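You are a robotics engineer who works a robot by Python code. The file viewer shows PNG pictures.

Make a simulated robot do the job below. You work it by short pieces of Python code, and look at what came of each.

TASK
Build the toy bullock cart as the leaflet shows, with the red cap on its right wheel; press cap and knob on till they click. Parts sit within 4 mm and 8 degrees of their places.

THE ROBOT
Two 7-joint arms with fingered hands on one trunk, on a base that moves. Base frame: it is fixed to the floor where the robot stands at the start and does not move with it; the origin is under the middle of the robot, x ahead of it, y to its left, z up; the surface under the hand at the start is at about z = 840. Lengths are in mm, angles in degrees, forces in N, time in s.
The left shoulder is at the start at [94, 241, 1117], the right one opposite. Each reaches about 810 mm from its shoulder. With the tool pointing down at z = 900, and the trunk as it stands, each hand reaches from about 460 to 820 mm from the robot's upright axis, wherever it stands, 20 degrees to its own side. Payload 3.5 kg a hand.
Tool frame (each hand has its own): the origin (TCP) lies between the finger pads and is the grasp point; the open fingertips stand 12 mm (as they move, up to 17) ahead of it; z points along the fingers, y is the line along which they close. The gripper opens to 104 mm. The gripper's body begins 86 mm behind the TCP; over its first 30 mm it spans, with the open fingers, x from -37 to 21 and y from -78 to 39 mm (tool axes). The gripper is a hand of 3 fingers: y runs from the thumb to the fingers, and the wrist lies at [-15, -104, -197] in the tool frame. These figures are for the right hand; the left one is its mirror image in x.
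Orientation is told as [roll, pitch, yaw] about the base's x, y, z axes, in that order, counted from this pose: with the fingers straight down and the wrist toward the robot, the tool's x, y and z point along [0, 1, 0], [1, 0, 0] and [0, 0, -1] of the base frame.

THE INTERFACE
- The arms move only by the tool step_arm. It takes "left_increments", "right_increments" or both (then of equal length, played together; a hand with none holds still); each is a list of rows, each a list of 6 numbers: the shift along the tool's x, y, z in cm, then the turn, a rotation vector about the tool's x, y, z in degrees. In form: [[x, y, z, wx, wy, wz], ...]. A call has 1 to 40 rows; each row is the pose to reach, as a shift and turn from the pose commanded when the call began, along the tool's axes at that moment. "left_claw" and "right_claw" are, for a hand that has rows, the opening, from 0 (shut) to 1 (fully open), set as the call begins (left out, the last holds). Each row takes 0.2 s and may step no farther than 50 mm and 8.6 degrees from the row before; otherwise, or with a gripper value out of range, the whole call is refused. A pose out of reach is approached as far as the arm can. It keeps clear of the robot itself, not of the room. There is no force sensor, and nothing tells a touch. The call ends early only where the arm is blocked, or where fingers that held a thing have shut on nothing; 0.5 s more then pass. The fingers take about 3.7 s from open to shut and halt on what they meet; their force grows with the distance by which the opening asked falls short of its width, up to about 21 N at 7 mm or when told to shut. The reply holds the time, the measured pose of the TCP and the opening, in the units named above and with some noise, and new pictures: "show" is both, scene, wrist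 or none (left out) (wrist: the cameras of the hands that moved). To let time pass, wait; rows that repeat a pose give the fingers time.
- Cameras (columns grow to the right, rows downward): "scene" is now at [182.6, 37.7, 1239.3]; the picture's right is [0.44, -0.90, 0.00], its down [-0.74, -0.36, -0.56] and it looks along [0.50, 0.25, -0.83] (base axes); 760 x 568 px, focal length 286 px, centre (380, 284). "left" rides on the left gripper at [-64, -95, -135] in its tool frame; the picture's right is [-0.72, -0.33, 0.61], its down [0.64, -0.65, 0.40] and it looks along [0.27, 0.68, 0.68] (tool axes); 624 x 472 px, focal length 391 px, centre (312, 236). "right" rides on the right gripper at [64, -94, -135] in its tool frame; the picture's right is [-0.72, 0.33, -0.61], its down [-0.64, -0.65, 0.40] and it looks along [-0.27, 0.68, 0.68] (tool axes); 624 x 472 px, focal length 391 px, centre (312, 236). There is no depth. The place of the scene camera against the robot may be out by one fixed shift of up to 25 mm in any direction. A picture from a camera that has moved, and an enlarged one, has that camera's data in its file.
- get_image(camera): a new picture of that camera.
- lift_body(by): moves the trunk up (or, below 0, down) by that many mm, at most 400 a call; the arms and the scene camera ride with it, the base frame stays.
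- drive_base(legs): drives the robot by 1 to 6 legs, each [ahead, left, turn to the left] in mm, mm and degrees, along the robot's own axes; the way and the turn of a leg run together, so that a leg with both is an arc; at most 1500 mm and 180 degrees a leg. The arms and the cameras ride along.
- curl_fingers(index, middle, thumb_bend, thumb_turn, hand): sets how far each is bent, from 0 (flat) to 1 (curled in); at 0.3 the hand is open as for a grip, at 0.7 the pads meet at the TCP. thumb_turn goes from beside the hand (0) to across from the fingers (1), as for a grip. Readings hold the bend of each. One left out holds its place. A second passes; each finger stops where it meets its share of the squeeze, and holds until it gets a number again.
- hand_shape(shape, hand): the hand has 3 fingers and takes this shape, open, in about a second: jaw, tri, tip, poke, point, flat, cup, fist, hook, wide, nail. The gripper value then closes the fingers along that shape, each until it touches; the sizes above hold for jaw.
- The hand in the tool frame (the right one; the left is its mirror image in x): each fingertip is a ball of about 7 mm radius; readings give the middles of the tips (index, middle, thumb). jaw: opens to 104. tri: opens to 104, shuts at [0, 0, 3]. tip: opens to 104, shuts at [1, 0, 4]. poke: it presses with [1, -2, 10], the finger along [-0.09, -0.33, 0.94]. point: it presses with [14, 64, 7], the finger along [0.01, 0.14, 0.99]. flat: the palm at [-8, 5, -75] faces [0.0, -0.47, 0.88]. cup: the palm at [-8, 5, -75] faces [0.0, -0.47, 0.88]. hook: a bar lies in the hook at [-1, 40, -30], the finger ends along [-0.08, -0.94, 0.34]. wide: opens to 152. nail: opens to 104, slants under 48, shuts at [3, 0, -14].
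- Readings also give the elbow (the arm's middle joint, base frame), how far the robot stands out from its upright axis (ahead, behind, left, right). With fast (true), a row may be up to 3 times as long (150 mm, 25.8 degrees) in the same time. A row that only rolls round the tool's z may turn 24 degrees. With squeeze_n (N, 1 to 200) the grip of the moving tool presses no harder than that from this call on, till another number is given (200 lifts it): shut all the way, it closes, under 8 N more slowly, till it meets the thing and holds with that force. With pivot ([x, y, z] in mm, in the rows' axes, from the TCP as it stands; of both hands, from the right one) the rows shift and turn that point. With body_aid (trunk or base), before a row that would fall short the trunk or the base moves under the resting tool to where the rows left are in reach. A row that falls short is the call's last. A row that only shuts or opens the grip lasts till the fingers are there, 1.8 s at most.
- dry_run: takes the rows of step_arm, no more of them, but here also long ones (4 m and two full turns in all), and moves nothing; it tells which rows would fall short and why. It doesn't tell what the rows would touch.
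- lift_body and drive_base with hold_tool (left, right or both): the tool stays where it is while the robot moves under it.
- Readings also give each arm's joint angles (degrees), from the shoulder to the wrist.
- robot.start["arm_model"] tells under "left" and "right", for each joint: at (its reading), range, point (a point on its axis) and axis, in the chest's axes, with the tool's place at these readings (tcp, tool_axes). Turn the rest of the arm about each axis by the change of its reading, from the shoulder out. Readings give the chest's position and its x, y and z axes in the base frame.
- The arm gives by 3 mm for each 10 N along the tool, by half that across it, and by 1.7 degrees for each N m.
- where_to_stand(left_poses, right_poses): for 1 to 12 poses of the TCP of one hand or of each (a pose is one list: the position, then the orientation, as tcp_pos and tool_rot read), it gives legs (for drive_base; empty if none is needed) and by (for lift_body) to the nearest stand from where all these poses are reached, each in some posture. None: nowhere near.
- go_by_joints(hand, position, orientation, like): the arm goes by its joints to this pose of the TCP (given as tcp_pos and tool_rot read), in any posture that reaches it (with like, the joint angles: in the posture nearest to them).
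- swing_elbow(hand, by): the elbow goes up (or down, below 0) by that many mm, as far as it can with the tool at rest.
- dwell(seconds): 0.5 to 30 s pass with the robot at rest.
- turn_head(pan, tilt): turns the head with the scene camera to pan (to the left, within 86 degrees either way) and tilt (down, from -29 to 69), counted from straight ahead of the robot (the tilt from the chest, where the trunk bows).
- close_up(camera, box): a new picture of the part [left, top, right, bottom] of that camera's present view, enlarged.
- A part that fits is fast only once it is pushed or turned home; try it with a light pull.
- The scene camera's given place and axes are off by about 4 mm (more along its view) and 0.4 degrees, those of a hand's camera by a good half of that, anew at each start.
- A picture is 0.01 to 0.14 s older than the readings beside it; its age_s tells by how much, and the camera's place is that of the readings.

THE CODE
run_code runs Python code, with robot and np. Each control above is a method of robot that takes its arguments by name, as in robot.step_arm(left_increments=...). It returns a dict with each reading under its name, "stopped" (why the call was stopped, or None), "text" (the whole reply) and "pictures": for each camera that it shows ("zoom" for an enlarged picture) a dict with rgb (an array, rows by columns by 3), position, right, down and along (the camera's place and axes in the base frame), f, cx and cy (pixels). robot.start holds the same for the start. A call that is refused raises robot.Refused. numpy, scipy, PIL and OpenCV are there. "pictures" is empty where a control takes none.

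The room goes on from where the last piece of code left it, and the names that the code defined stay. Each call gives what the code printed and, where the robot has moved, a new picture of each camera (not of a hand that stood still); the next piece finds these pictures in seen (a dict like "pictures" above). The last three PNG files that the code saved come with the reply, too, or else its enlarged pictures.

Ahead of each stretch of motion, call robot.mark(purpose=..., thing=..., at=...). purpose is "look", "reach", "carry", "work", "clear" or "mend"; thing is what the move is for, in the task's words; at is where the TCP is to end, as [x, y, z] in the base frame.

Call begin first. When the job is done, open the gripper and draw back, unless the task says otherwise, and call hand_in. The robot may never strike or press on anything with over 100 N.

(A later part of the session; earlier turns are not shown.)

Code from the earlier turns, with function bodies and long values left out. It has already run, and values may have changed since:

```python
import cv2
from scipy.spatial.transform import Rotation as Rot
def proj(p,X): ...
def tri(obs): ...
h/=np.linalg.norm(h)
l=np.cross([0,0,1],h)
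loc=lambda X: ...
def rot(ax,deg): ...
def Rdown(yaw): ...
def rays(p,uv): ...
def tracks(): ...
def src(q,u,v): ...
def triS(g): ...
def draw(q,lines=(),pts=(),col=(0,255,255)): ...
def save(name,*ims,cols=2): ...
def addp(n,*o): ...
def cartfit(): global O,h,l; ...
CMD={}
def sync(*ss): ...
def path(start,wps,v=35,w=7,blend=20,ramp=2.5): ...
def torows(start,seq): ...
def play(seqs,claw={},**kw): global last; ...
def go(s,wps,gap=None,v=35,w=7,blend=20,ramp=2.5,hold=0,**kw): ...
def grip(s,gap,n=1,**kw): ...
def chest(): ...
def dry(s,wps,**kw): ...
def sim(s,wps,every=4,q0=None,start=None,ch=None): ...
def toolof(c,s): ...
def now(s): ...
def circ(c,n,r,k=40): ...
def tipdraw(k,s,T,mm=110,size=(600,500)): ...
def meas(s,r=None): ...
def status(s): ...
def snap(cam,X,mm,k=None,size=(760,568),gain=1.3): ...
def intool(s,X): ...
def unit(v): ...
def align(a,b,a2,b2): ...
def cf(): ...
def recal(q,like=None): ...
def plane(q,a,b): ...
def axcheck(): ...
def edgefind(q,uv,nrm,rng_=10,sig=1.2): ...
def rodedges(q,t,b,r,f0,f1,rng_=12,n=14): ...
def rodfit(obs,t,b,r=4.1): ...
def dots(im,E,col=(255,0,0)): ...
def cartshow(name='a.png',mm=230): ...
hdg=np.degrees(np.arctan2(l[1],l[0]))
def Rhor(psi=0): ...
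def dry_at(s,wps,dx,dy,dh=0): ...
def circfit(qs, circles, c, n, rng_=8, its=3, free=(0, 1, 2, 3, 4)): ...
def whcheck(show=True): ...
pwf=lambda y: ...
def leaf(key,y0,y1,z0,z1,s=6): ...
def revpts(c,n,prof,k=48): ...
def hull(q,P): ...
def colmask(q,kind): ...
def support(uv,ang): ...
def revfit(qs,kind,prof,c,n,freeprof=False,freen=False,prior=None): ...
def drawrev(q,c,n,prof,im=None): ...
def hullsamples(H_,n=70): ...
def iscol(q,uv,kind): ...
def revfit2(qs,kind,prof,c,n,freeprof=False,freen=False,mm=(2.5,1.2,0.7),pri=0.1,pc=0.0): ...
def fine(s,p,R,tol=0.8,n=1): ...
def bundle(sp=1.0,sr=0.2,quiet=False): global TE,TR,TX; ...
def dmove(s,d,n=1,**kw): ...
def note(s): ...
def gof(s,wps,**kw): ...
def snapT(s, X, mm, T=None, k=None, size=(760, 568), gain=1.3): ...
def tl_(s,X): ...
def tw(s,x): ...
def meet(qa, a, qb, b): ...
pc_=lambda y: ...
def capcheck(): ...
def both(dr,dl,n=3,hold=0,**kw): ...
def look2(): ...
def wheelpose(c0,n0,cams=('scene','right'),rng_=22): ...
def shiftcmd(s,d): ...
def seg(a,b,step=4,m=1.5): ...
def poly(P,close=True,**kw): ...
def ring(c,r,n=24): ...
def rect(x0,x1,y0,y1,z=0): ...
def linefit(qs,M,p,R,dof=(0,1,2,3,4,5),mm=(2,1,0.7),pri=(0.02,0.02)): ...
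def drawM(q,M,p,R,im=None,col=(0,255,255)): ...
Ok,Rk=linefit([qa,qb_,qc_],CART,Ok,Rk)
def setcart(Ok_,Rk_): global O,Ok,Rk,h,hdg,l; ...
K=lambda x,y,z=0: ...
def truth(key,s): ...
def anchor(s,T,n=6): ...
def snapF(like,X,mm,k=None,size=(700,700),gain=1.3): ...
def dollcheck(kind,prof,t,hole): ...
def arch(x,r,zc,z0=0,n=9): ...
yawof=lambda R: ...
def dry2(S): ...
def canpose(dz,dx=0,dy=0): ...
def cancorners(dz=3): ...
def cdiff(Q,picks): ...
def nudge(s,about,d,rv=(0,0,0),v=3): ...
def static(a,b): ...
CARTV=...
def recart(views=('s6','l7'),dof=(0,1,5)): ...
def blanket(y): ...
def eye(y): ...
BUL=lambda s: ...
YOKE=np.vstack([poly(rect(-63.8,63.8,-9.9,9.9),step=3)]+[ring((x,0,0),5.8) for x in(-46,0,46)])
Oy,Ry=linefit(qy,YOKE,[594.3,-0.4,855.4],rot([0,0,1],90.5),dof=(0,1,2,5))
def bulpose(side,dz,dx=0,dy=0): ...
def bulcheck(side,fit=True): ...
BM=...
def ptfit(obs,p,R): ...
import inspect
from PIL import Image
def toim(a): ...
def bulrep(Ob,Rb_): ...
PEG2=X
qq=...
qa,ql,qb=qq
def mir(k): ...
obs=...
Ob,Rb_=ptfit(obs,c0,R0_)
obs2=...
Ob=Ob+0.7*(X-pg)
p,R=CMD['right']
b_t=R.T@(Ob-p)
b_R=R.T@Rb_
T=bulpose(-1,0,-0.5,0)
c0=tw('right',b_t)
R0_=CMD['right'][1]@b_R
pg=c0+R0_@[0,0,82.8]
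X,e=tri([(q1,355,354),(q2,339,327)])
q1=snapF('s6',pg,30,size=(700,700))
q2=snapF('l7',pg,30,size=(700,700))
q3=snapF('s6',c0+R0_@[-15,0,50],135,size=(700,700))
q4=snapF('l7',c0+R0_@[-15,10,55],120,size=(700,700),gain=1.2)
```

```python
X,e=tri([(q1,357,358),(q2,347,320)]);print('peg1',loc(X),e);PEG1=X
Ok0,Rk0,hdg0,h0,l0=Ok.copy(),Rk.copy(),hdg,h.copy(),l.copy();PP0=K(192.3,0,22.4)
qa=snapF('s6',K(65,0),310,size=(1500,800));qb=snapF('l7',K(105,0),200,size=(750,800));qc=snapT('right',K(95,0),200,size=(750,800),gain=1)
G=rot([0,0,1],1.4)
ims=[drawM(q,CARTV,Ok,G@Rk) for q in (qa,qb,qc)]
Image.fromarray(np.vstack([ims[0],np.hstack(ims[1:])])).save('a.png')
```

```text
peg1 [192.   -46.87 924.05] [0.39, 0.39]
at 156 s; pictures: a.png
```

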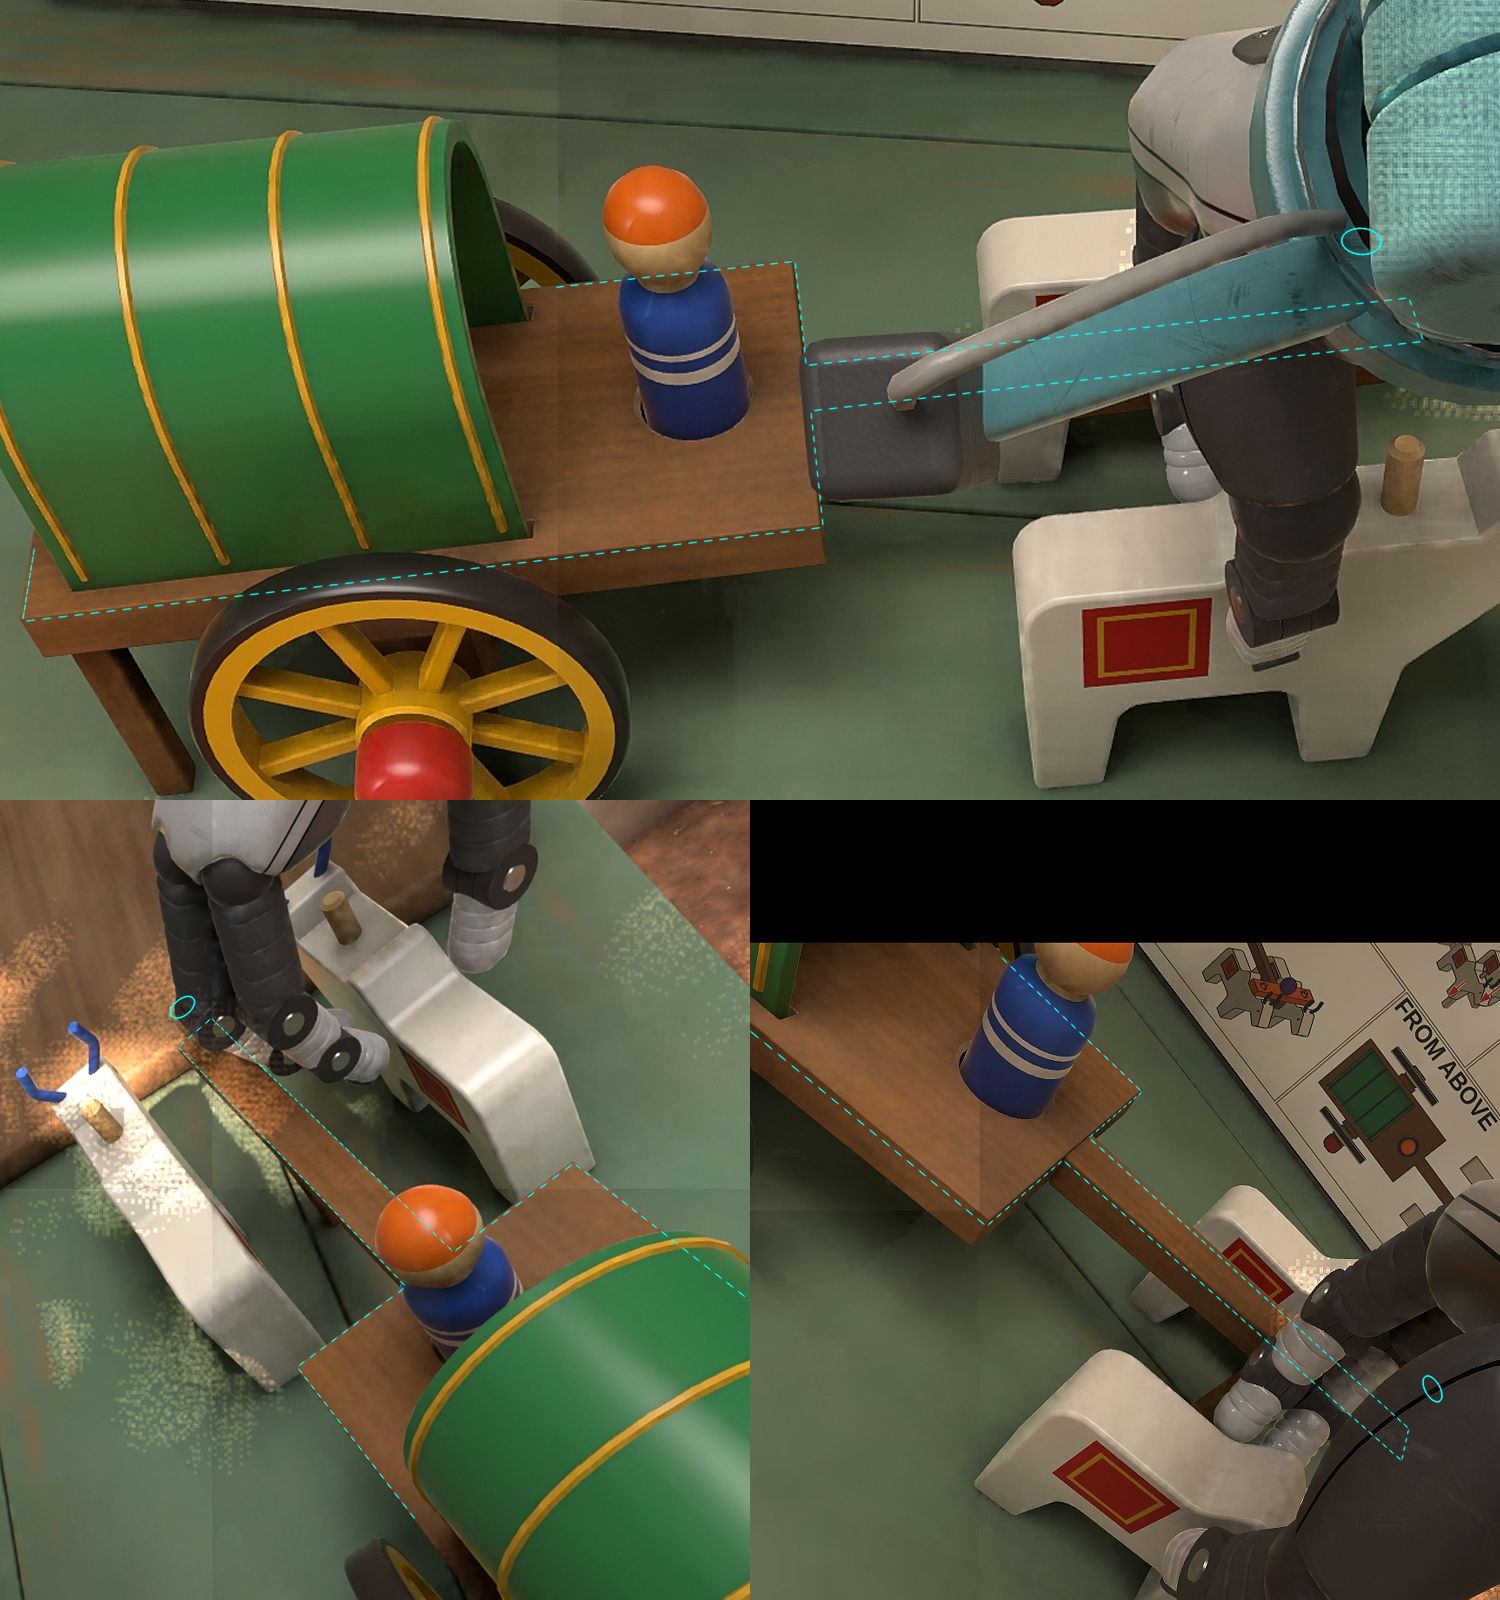

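```python
p,R=CMD['right'];print(yawof(Ry),Oy)
Rg=Rdown(yawof(Ry)-90);Pg=np.r_[Oy[:2],858.2]-Rg@[-1.5,0,0]
wps=[(p+[0,0,40]-0.5*l,R),(p+[0,0,80],R),((p+Pg)/2*[1,1,0]+[0,0,975],Rdown(8)),(Pg+[0,0,60],Rg),(Pg+[0,0,22],Rg)]
if dry2({'right':path(CMD['right'],wps,35,7,16)}):
    robot.mark(purpose='reach',thing='yoke',at=[float(a) for a in Pg])
    gof('right',wps,v=35,blend=16)
    qa=snapF('s6',Oy,150,size=(900,700),gain=1.1);qb=snapT('right',Oy,150,size=(900,700),gain=1.0)
    save('a.png',drawM(qa,YOKE,Oy,Ry),drawM(qb,YOKE,Oy,Ry))
    setcart(Ok,rot([0,0,1],1.4)@Rk);qq=recart()
    q1=snapF('s6',PP0-[0,0,10],130,size=(900,800),gain=1.1);q2=snapF('l7',PP0-[0,0,10],130,size=(900,800),gain=1.0)
    save('b.png',drawM(q1,CARTV,Ok,Rk,draw(q1,[],[PEG1,PEG2])),drawM(q2,CARTV,Ok,Rk,draw(q2,[],[PEG1,PEG2])))
```

```text
91.31207647984772 [592.42  -0.77 855.74]
16 every row is in reach
right [592.47   1.42 881.4 ] [-0.28 -0.17  1.35] read [593.6, 0.2, 880.6] err [0.08 0.69 1.2 ] [-0.28 -0.18  0.04] gap 30.4 
    q [93.3, 54.8, -84.6, 86.8, 59.9, -59.9, 44.7] elbow [256.5, -169.9, 1090.5] tips [[5.7, 22.1, 4.1], [-10.6, 21.8, 3.9], [-0.8, -23.1, 2.8]]
   rebased by [ 0.14  0.11  0.26 -0.02  0.    0.03]
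cart [411.95 471.8  906.28] 15.904424271624684 pitch/roll [0.45 0.49]
line res 0.18 [209, 155] [0.94 0.81 0.04]
cart [412.89 472.61 906.28] 15.945141781968266 pitch/roll [0.45 0.49]
at 160 s; pictures: scene, right, a.png, b.png
```

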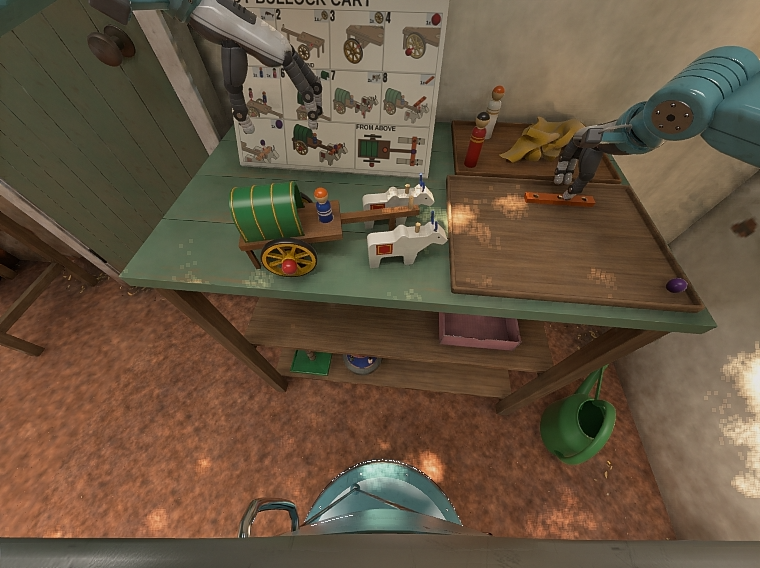

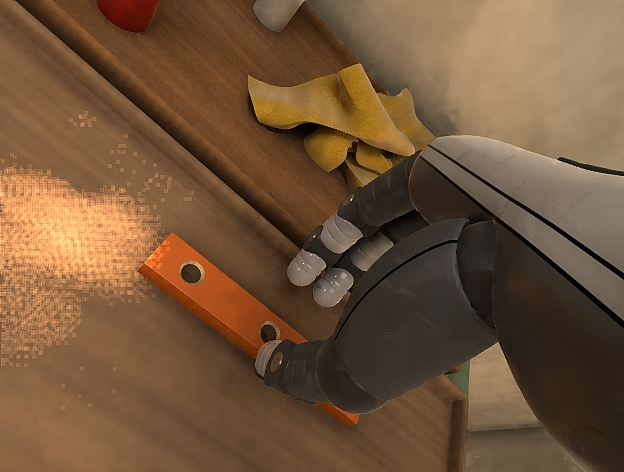

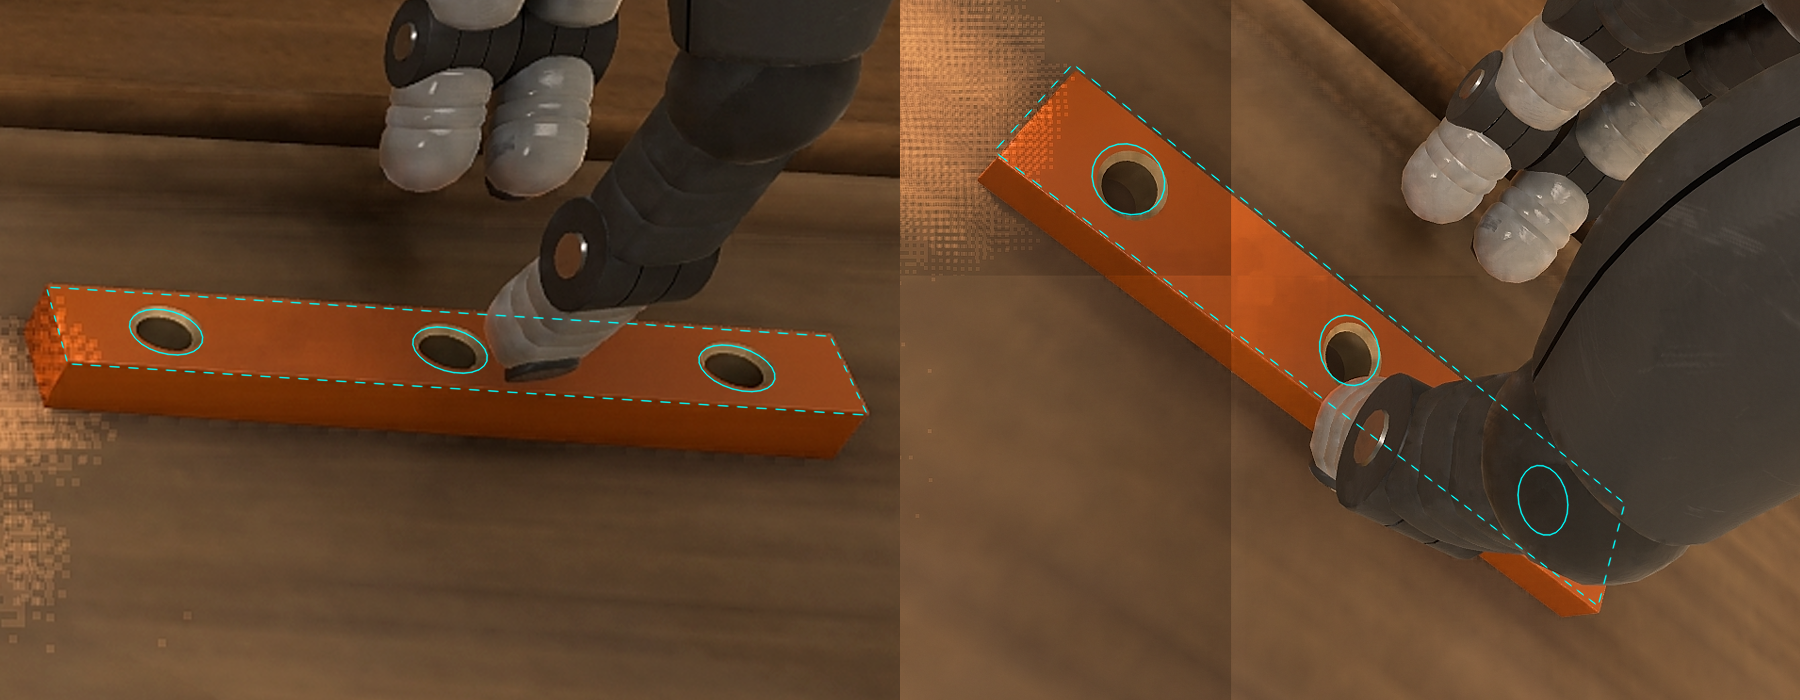

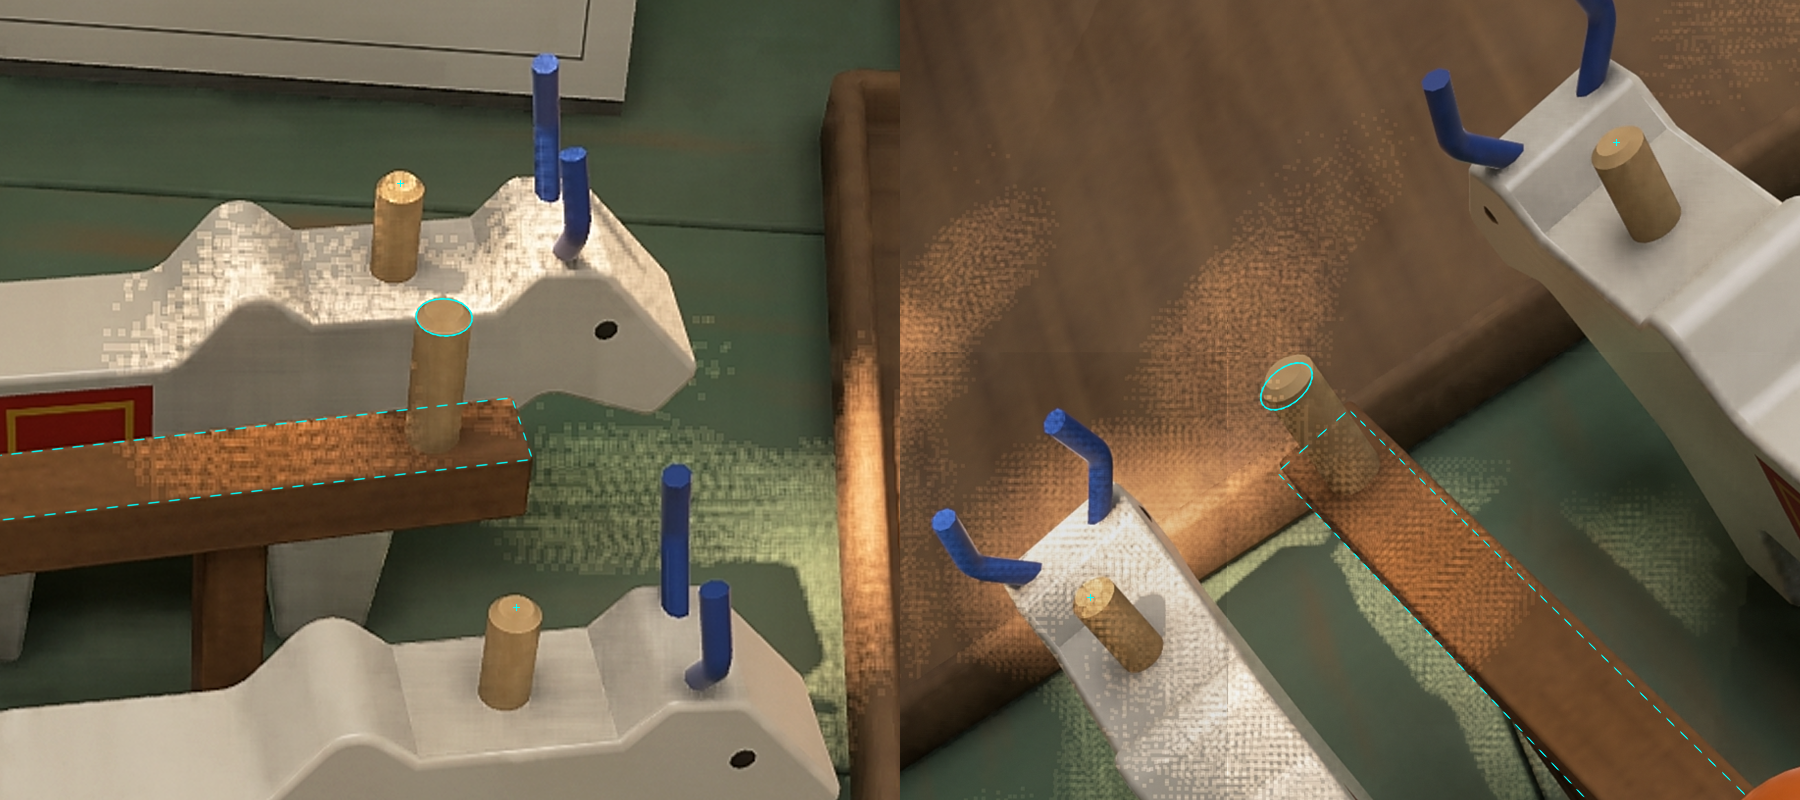

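```python
PP=K(192.3,0,23.6)
def pegshots(Ps,mm=24,sz=500):
    qs=[[snapF(k,P,mm,size=(sz,sz),gain=1.1) for P in Ps] for k in('s6','l7')]
    save('a.png',*[draw(q,[],[P]) for r in qs for q,P in zip(r,Ps)],cols=len(Ps));return qs
qs=pegshots([PEG1,PP,PEG2])
Oy2,Ry2=linefit([qb],YOKE,Oy,Ry,dof=(0,1,2,5))
Oy3,Ry3=linefit([qa,qb],YOKE,Oy,Ry,dof=(0,1,2,5))
print(Oy2,Oy3,yawof(Ry2),yawof(Ry3))
```

```text
line res 0.08 [157] [-0.62 -1.08 -0.24 -0.29]
line res 0.14 [168, 146] [-1.84  1.04  1.9  -0.14]
[591.8   -1.85 855.5 ] [590.58   0.27 857.65] 91.02665722979323 91.16925865472282
at 160 s; pictures: a.png
```

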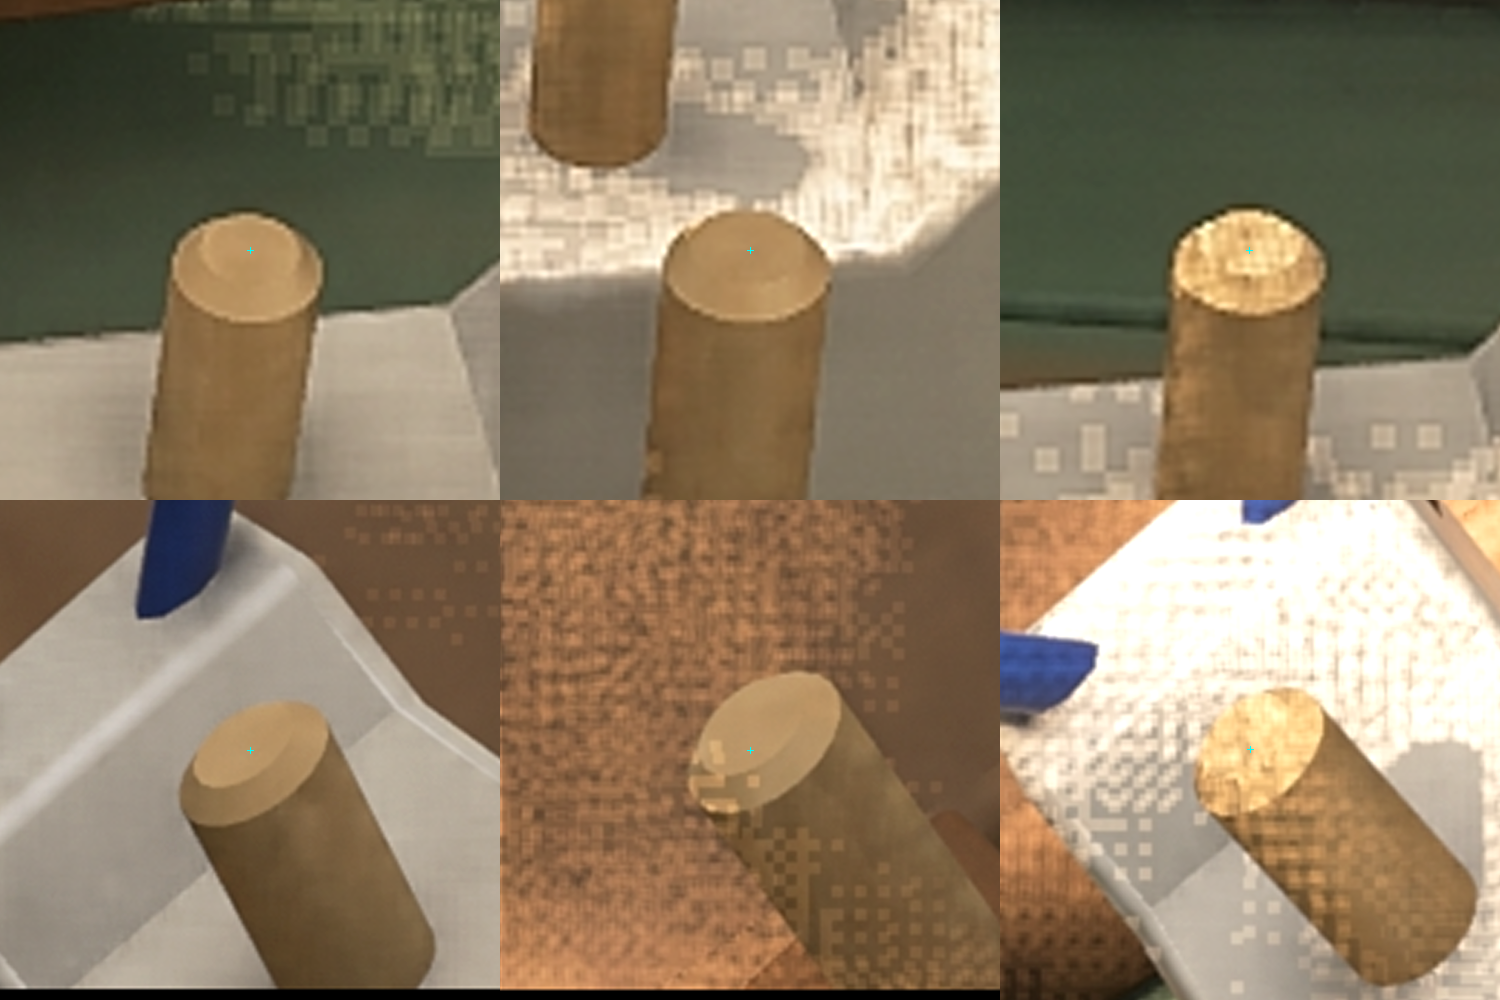

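```python
RG=[tri([(qs[0][i],*a),(qs[1][i],*b)]) for i,(a,b) in enumerate([((247,272),(255,264)),((248,269),(265,242)),((250,267),(260,252))])]
for X,e in RG: print(X,loc(X),e)
RG=[X for X,e in RG]
uy=unit((RG[2]-RG[0])*[1,1,0]);ux=np.cross(uy,[0,0,1]);MID=(RG[0]+RG[2])/2
print('spacing',np.linalg.norm(RG[2]-RG[0]),'pole off',(RG[1]-MID)@ux,(RG[1]-MID)@uy,'dir',np.degrees(np.arctan2(uy[1],uy[0])))
Rg=Rdown(1.1)@rot([1,0,0],-1.5);Oy_=(2*Oy2+Oy3)/3;Pg=np.r_[Oy_[:2],858.3]-Rg@[-1.5,-0.3,0]
gof('right',[(Pg,Rg)],v=10,ramp=2)
qa=snapF('s6',Oy,80,size=(800,700),gain=1.3);qb=snapT('right',Oy,80,size=(800,700),gain=1.2)
save('a.png',drawM(qa,YOKE,Oy,Ry),drawM(qb,YOKE,Oy2,Ry2))
```

```text
[414.63 274.08 922.89] [191.38 -52.87 922.89] [0.2, 0.2]
[464.65 287.78 931.1 ] [191.94  -1.01 931.1 ] [0.15, 0.15]
[503.74 296.29 922.76] [194.49  38.92 922.76] [0.09, 0.09]
spacing 91.84469330583075 pole off -1.1922583897670598 5.927038274302541 dir 13.999994877269872
right [592.1    0.48 858.71] [-0.04 -1.66  1.12] read [591.8, 0.1, 859.0] err [0.43 0.12 0.41] [-0.04 -0.16  0.02] gap 30.4 
    q [90.3, 55.5, -85.0, 87.8, 55.9, -56.5, 47.8] elbow [249.5, -171.2, 1081.1] tips [[5.7, 22.1, 4.1], [-10.6, 21.8, 3.9], [-0.8, -23.1, 2.8]]
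   rebased by [ 0.05 -0.05  0.11 -0.01 -0.01  0.  ]
at 161 s; pictures: scene, right, a.png
```

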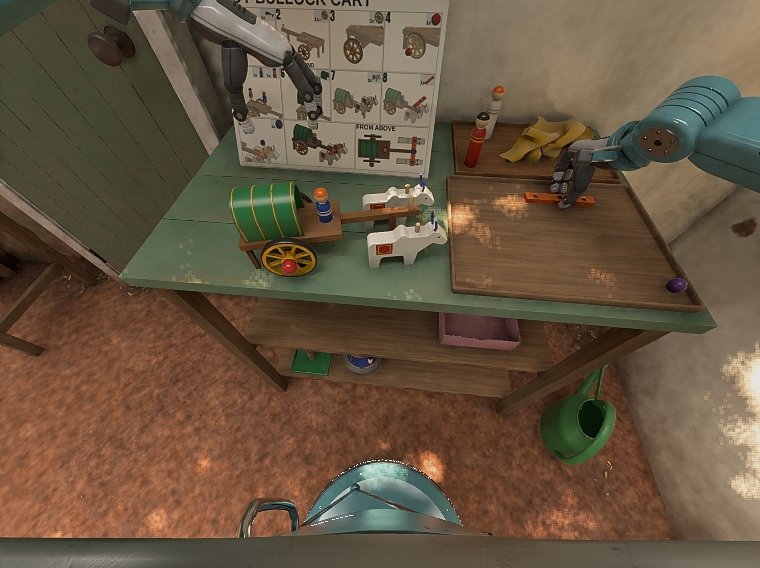

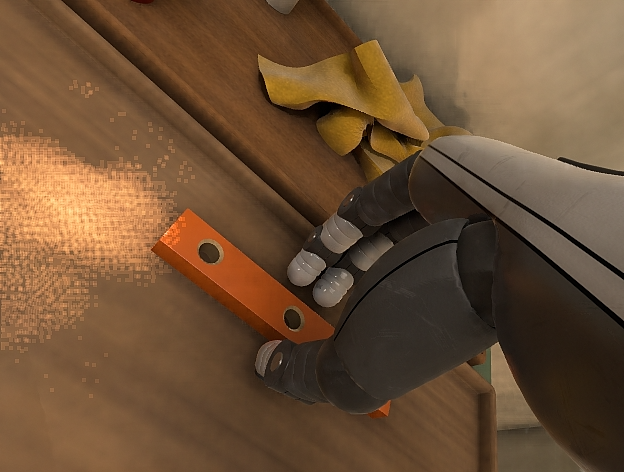

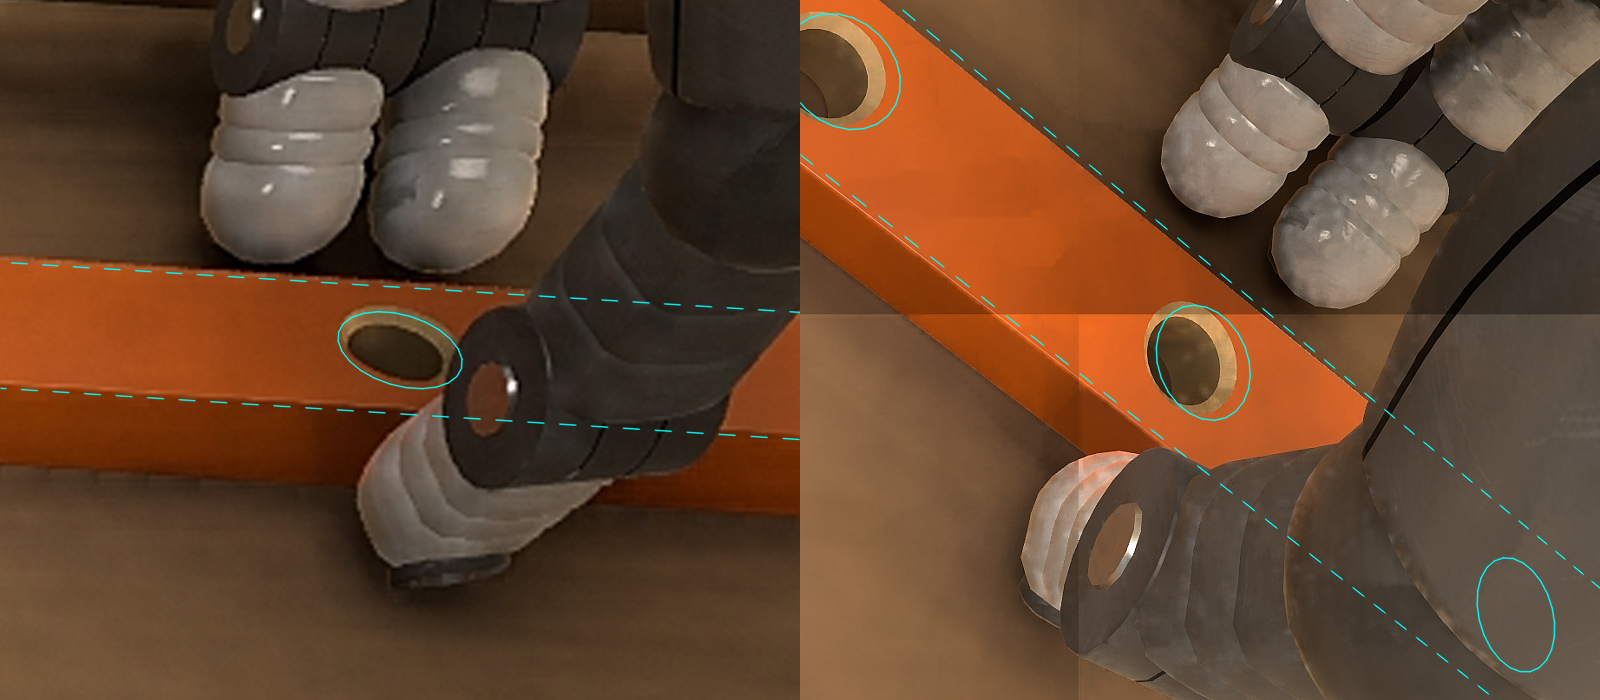

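```python
qb=snapT('right',Oy,160,size=(1000,800),gain=1.0);qa=snapF('s6',Oy,150,size=(1000,800),gain=1.1)
Oy2,Ry2=linefit([qb],YOKE,Oy2,Ry2,dof=(0,1,2,5));print(Oy2,tl_('right',Oy2))
Oy3,Ry3=linefit([qa,qb],YOKE,Oy2,Ry2,dof=(0,1,2,5));print(Oy3,tl_('right',Oy3))
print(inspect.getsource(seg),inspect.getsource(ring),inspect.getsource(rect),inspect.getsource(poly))
save('a.png',drawM(qb,YOKE,Oy2-[0,0,10.4],Ry2,drawM(qb,YOKE,Oy2,Ry2),(0,0,255)))
```

```text
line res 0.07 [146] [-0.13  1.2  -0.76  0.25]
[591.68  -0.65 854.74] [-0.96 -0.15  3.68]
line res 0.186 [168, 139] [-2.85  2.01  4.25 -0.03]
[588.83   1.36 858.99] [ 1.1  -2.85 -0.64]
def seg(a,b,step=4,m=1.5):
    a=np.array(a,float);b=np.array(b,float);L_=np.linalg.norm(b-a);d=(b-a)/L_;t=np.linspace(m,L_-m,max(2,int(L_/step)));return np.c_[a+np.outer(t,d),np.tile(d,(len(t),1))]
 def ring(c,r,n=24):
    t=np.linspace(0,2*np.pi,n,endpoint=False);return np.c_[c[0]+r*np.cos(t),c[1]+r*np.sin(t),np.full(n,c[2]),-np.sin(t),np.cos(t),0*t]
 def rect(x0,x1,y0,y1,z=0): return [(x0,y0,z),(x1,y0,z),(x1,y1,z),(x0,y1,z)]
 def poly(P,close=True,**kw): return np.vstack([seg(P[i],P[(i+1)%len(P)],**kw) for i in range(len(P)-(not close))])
at 161 s; pictures: a.png
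```

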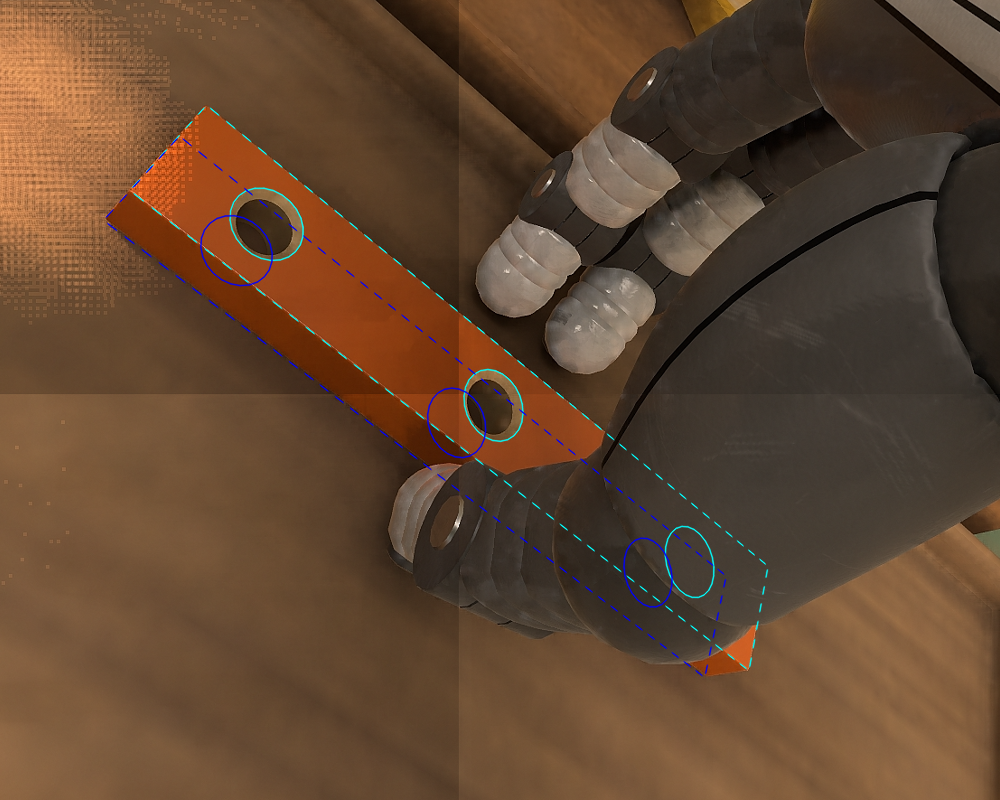

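```python
dmove('right',[0,0.3,-2.1],1)
grip('right',0,squeeze_n=10)
qb=snapT('right',Oy,160,size=(900,800),gain=1.0);qa=snapF('s6',Oy,150,size=(900,800),gain=1.1)
YK2=np.vstack([YOKE,seg((-63.8,9.9,-10.4),(63.8,9.9,-10.4))])
Oy2,Ry2=linefit([qb],YK2,Oy2,Ry2,mm=(3,1.5,0.7));print(Oy2,tl_('right',Oy2),Rot.from_matrix(Ry.T@Ry2).as_rotvec(degrees=True))
save('a.png',drawM(qa,YK2,Oy,Ry),drawM(qb,YK2,Oy2,Ry2))
```

```text
right [591.99   0.45 858.38] [ 0.   -1.67  1.11] read [591.7, -0.0, 858.8] err [ 0.28 -0.16  2.06] [ 0.01 -0.16  0.  ] gap 30.9 
    q [90.2, 55.5, -84.9, 87.7, 55.9, -56.5, 47.7] elbow [252.7, -171.9, 1080.6] tips [[5.7, 22.1, 4.1], [-10.6, 21.8, 3.9], [0.3, -22.8, 3.3]]
right [592.05   1.86 858.47] [ 0.01 -1.61  1.09] read [593.1, 0.8, 857.6] err [0.33 1.25 2.14] [ 0.02 -0.11 -0.01] gap 14.8 
    q [90.2, 55.4, -84.9, 87.7, 56.0, -56.6, 47.8] elbow [252.7, -169.4, 1078.1] tips [[6.7, 11.0, 3.7], [-11.3, 13.4, 3.5], [-0.2, -17.4, 3.4]]
line res 0.081 [166] [-0.1  -0.52 -2.19 -0.49 -1.4   0.32]
[591.58  -1.18 852.56] [-1.78 -0.27  3.76] [-1.39  0.52  0.29]
at 163 s; pictures: scene, right, a.png
```

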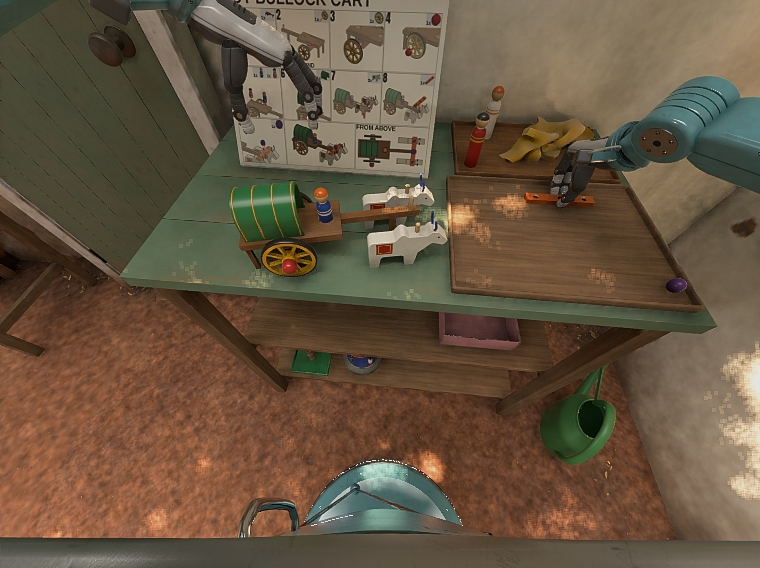

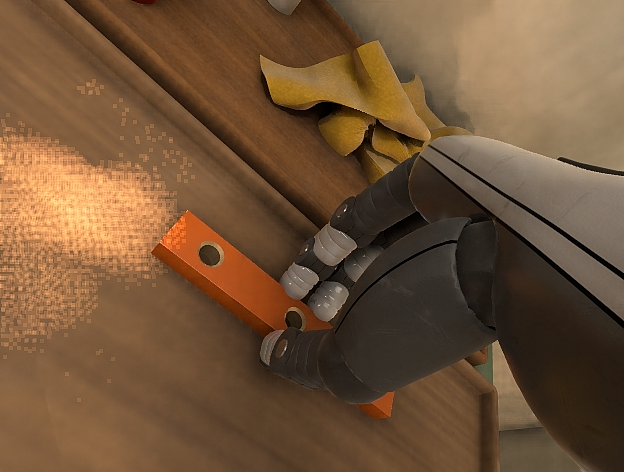

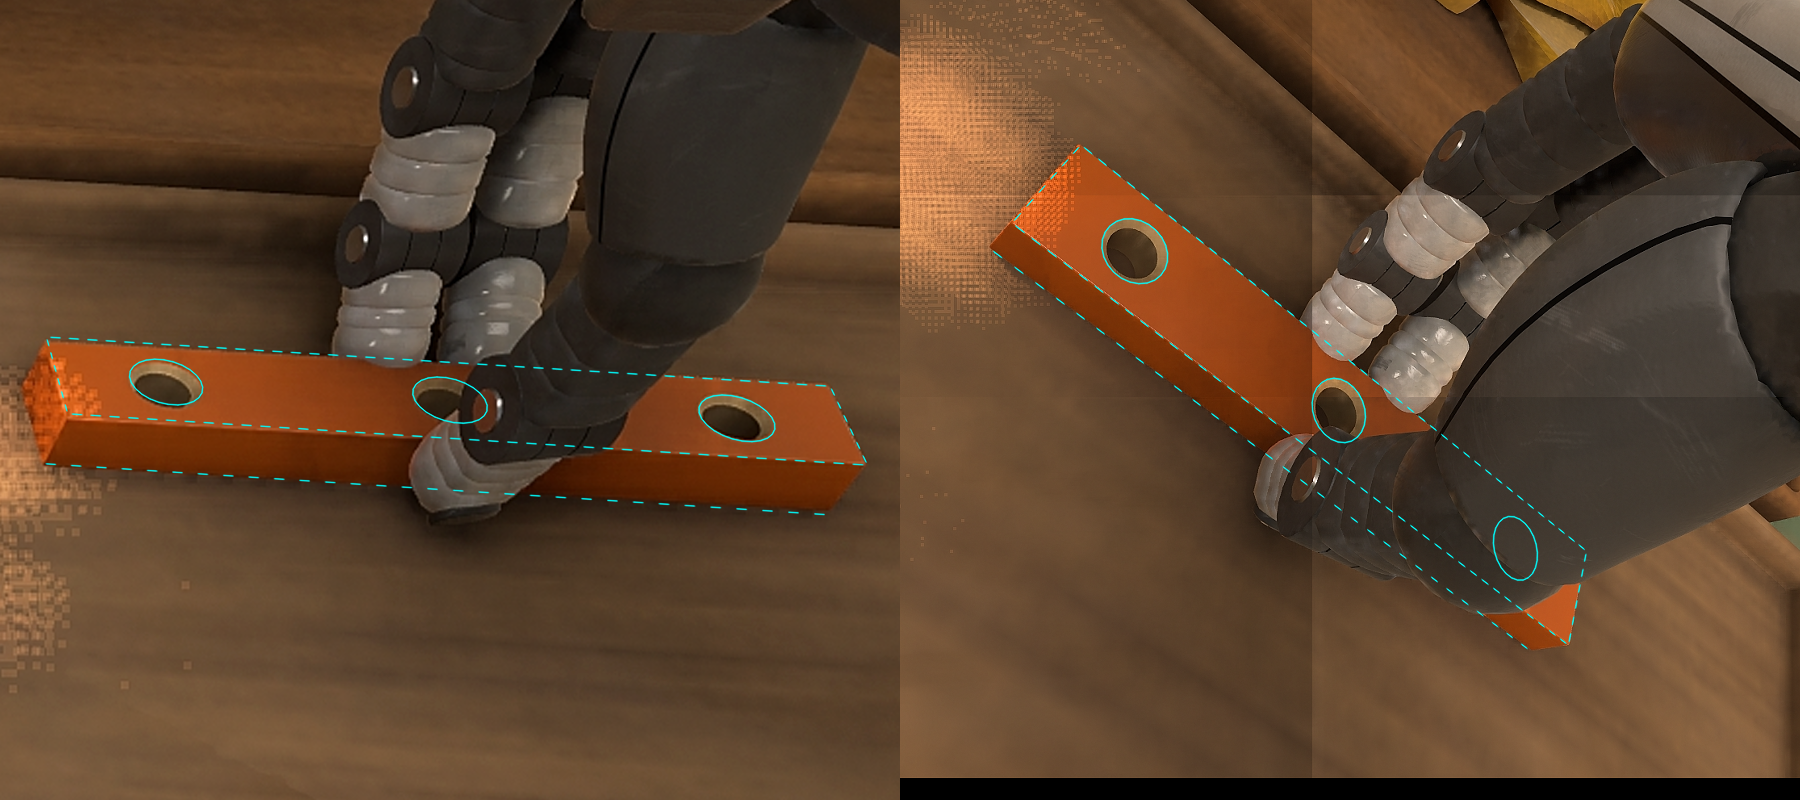

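```python
Tn=(CMD['right'][0]+[0,0,2.0],CMD['right'][1])
Xc=Tn[0]+Tn[1]@[-2,0,2]
qb=snapT('right',Xc,55,T=Tn,size=(900,800),gain=1.2);qa=snapF('s6',Xc,55,size=(900,800),gain=1.4)
def balls(q,T,tips,r=7):
    im=q['rgb'].copy()
    for t in tips:
        X=T[0]+T[1]@np.array(t);uv=proj(q,X);k=q['f']/((X-q['position'])@q['along']);cv2.circle(im,(int(uv[0]),int(uv[1])),int(r*k),(0,255,0),1,cv2.LINE_AA)
    return im
tips=[[6.7, 11.0, 3.7], [-11.3, 13.4, 3.5], [-0.2, -17.4, 3.4]]
ql=snapF('l7',Xc,75,size=(900,800),gain=1.4)
save('a.png',balls(qa,Tn,tips),balls(qb,Tn,tips));save('b.png',drawM(ql,YK2,Oy,Ry,balls(ql,Tn,tips)),ql)
```

```text
at 163 s; pictures: a.png, b.png
```

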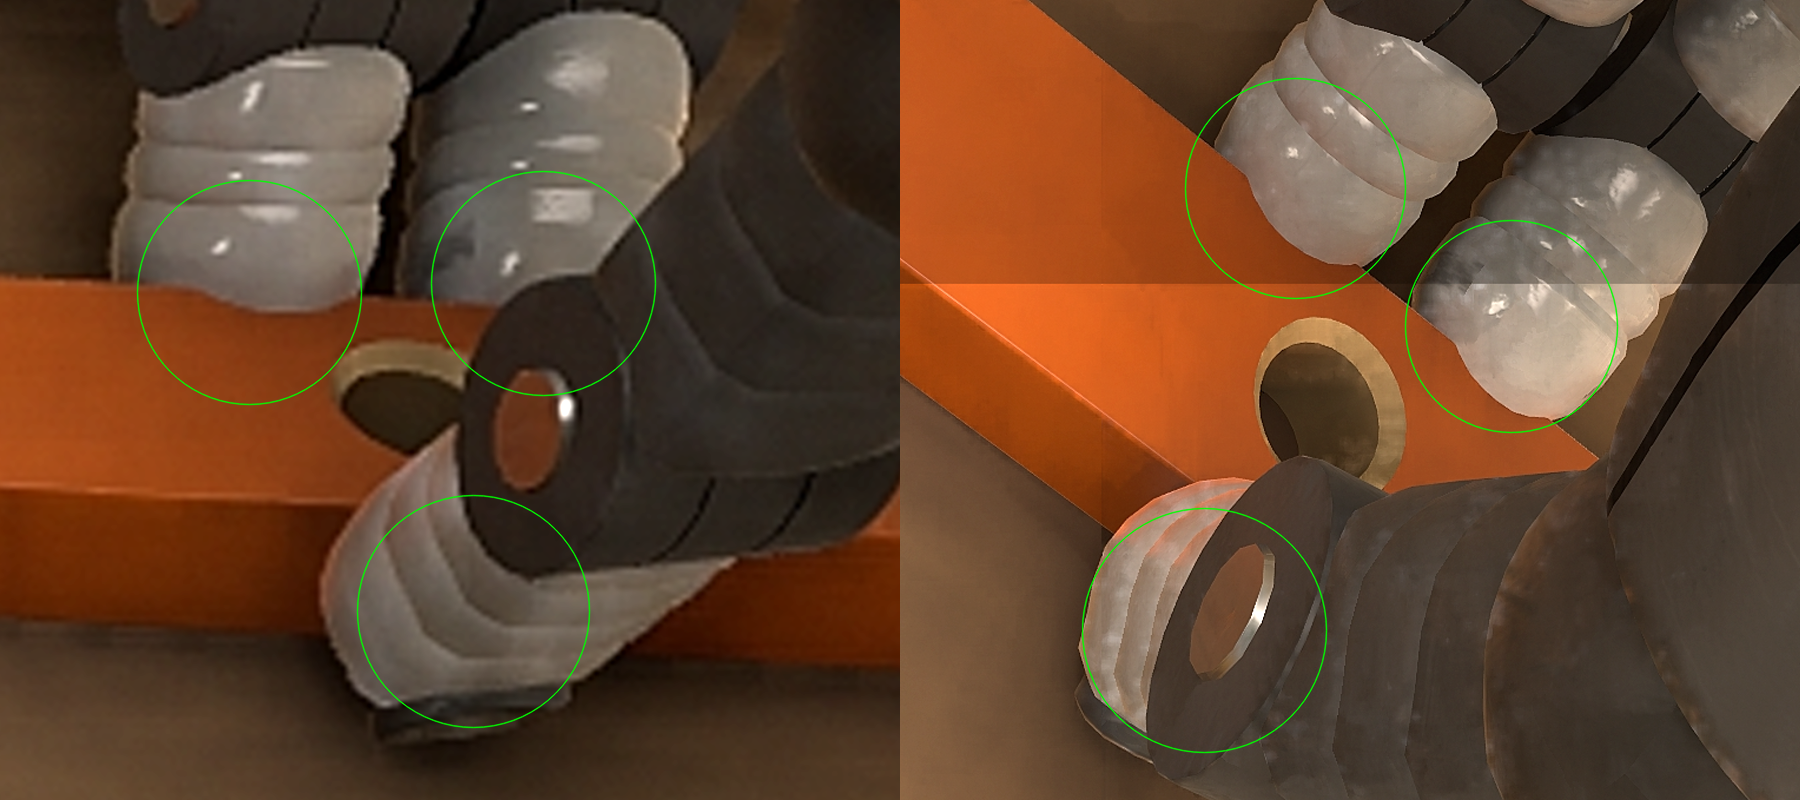

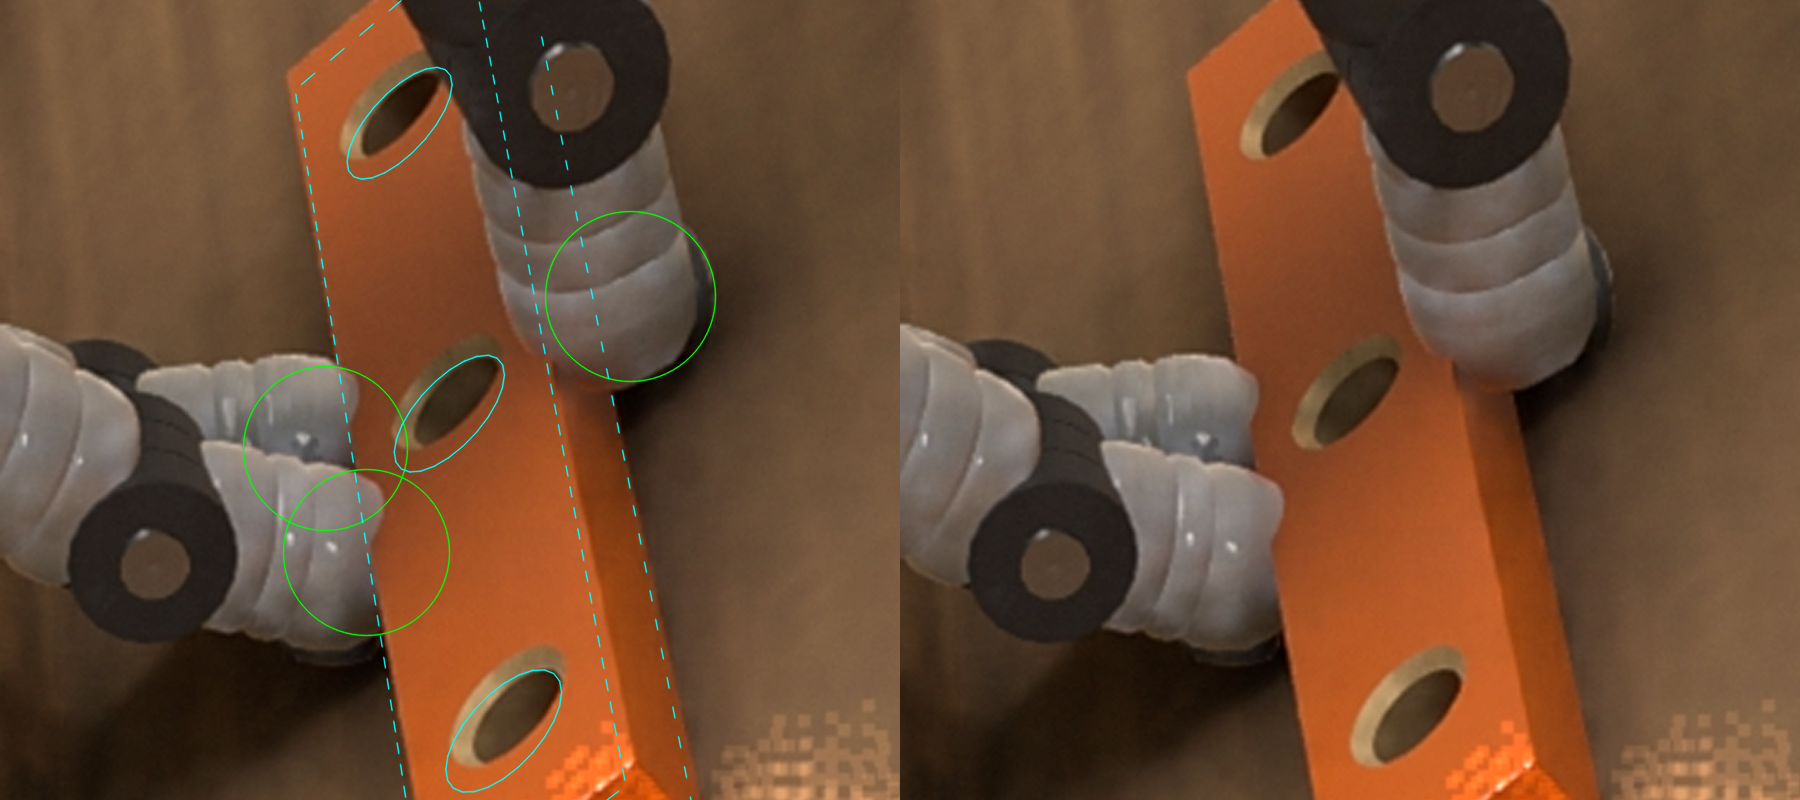

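```python
robot.mark(purpose='carry',thing='yoke',at=[float(a) for a in np.r_[MID[:2],921]])
dmove('right',[0,0,10],3)
Xc=tw('right',[-2,0,3])
qb=snapT('right',Xc,160,size=(900,800),gain=1.0);qa=snapF('s6',Xc,150,size=(900,800),gain=1.1);ql=snapF('l7',Xc,95,size=(900,800),gain=1.3)
Oy2,Ry2=linefit([qb],YK2,tw('right',[-1.78,-.27,3.76]),Ry2,mm=(3,1.5,0.7));print(Oy2,tl_('right',Oy2),Rot.from_matrix(Ry.T@Ry2).as_rotvec(degrees=True))
save('a.png',drawM(ql,YK2,Oy2,Ry2),drawM(qb,YK2,Oy2,Ry2))
```

```text
right [591.66  -0.54 866.77] [-0.07 -1.68  1.14] read [591.0, -0.0, 865.2] err [-0.06 -1.15  0.45] [-0.05 -0.18  0.04] gap 14.3 
    q [90.9, 55.7, -84.4, 88.3, 56.5, -57.5, 47.4] elbow [250.0, -171.8, 1082.9] tips [[6.7, 11.0, 3.7], [-10.9, 13.1, 3.3], [-0.6, -18.8, 2.9]]
line res 0.093 [171] [-0.36 -0.2   0.32 -0.66 -0.54 -0.21]
[591.22  -1.37 862.87] [-1.97 -0.62  3.43] [-1.91  1.2   0.09]
at 164 s; pictures: scene, right, a.png
```

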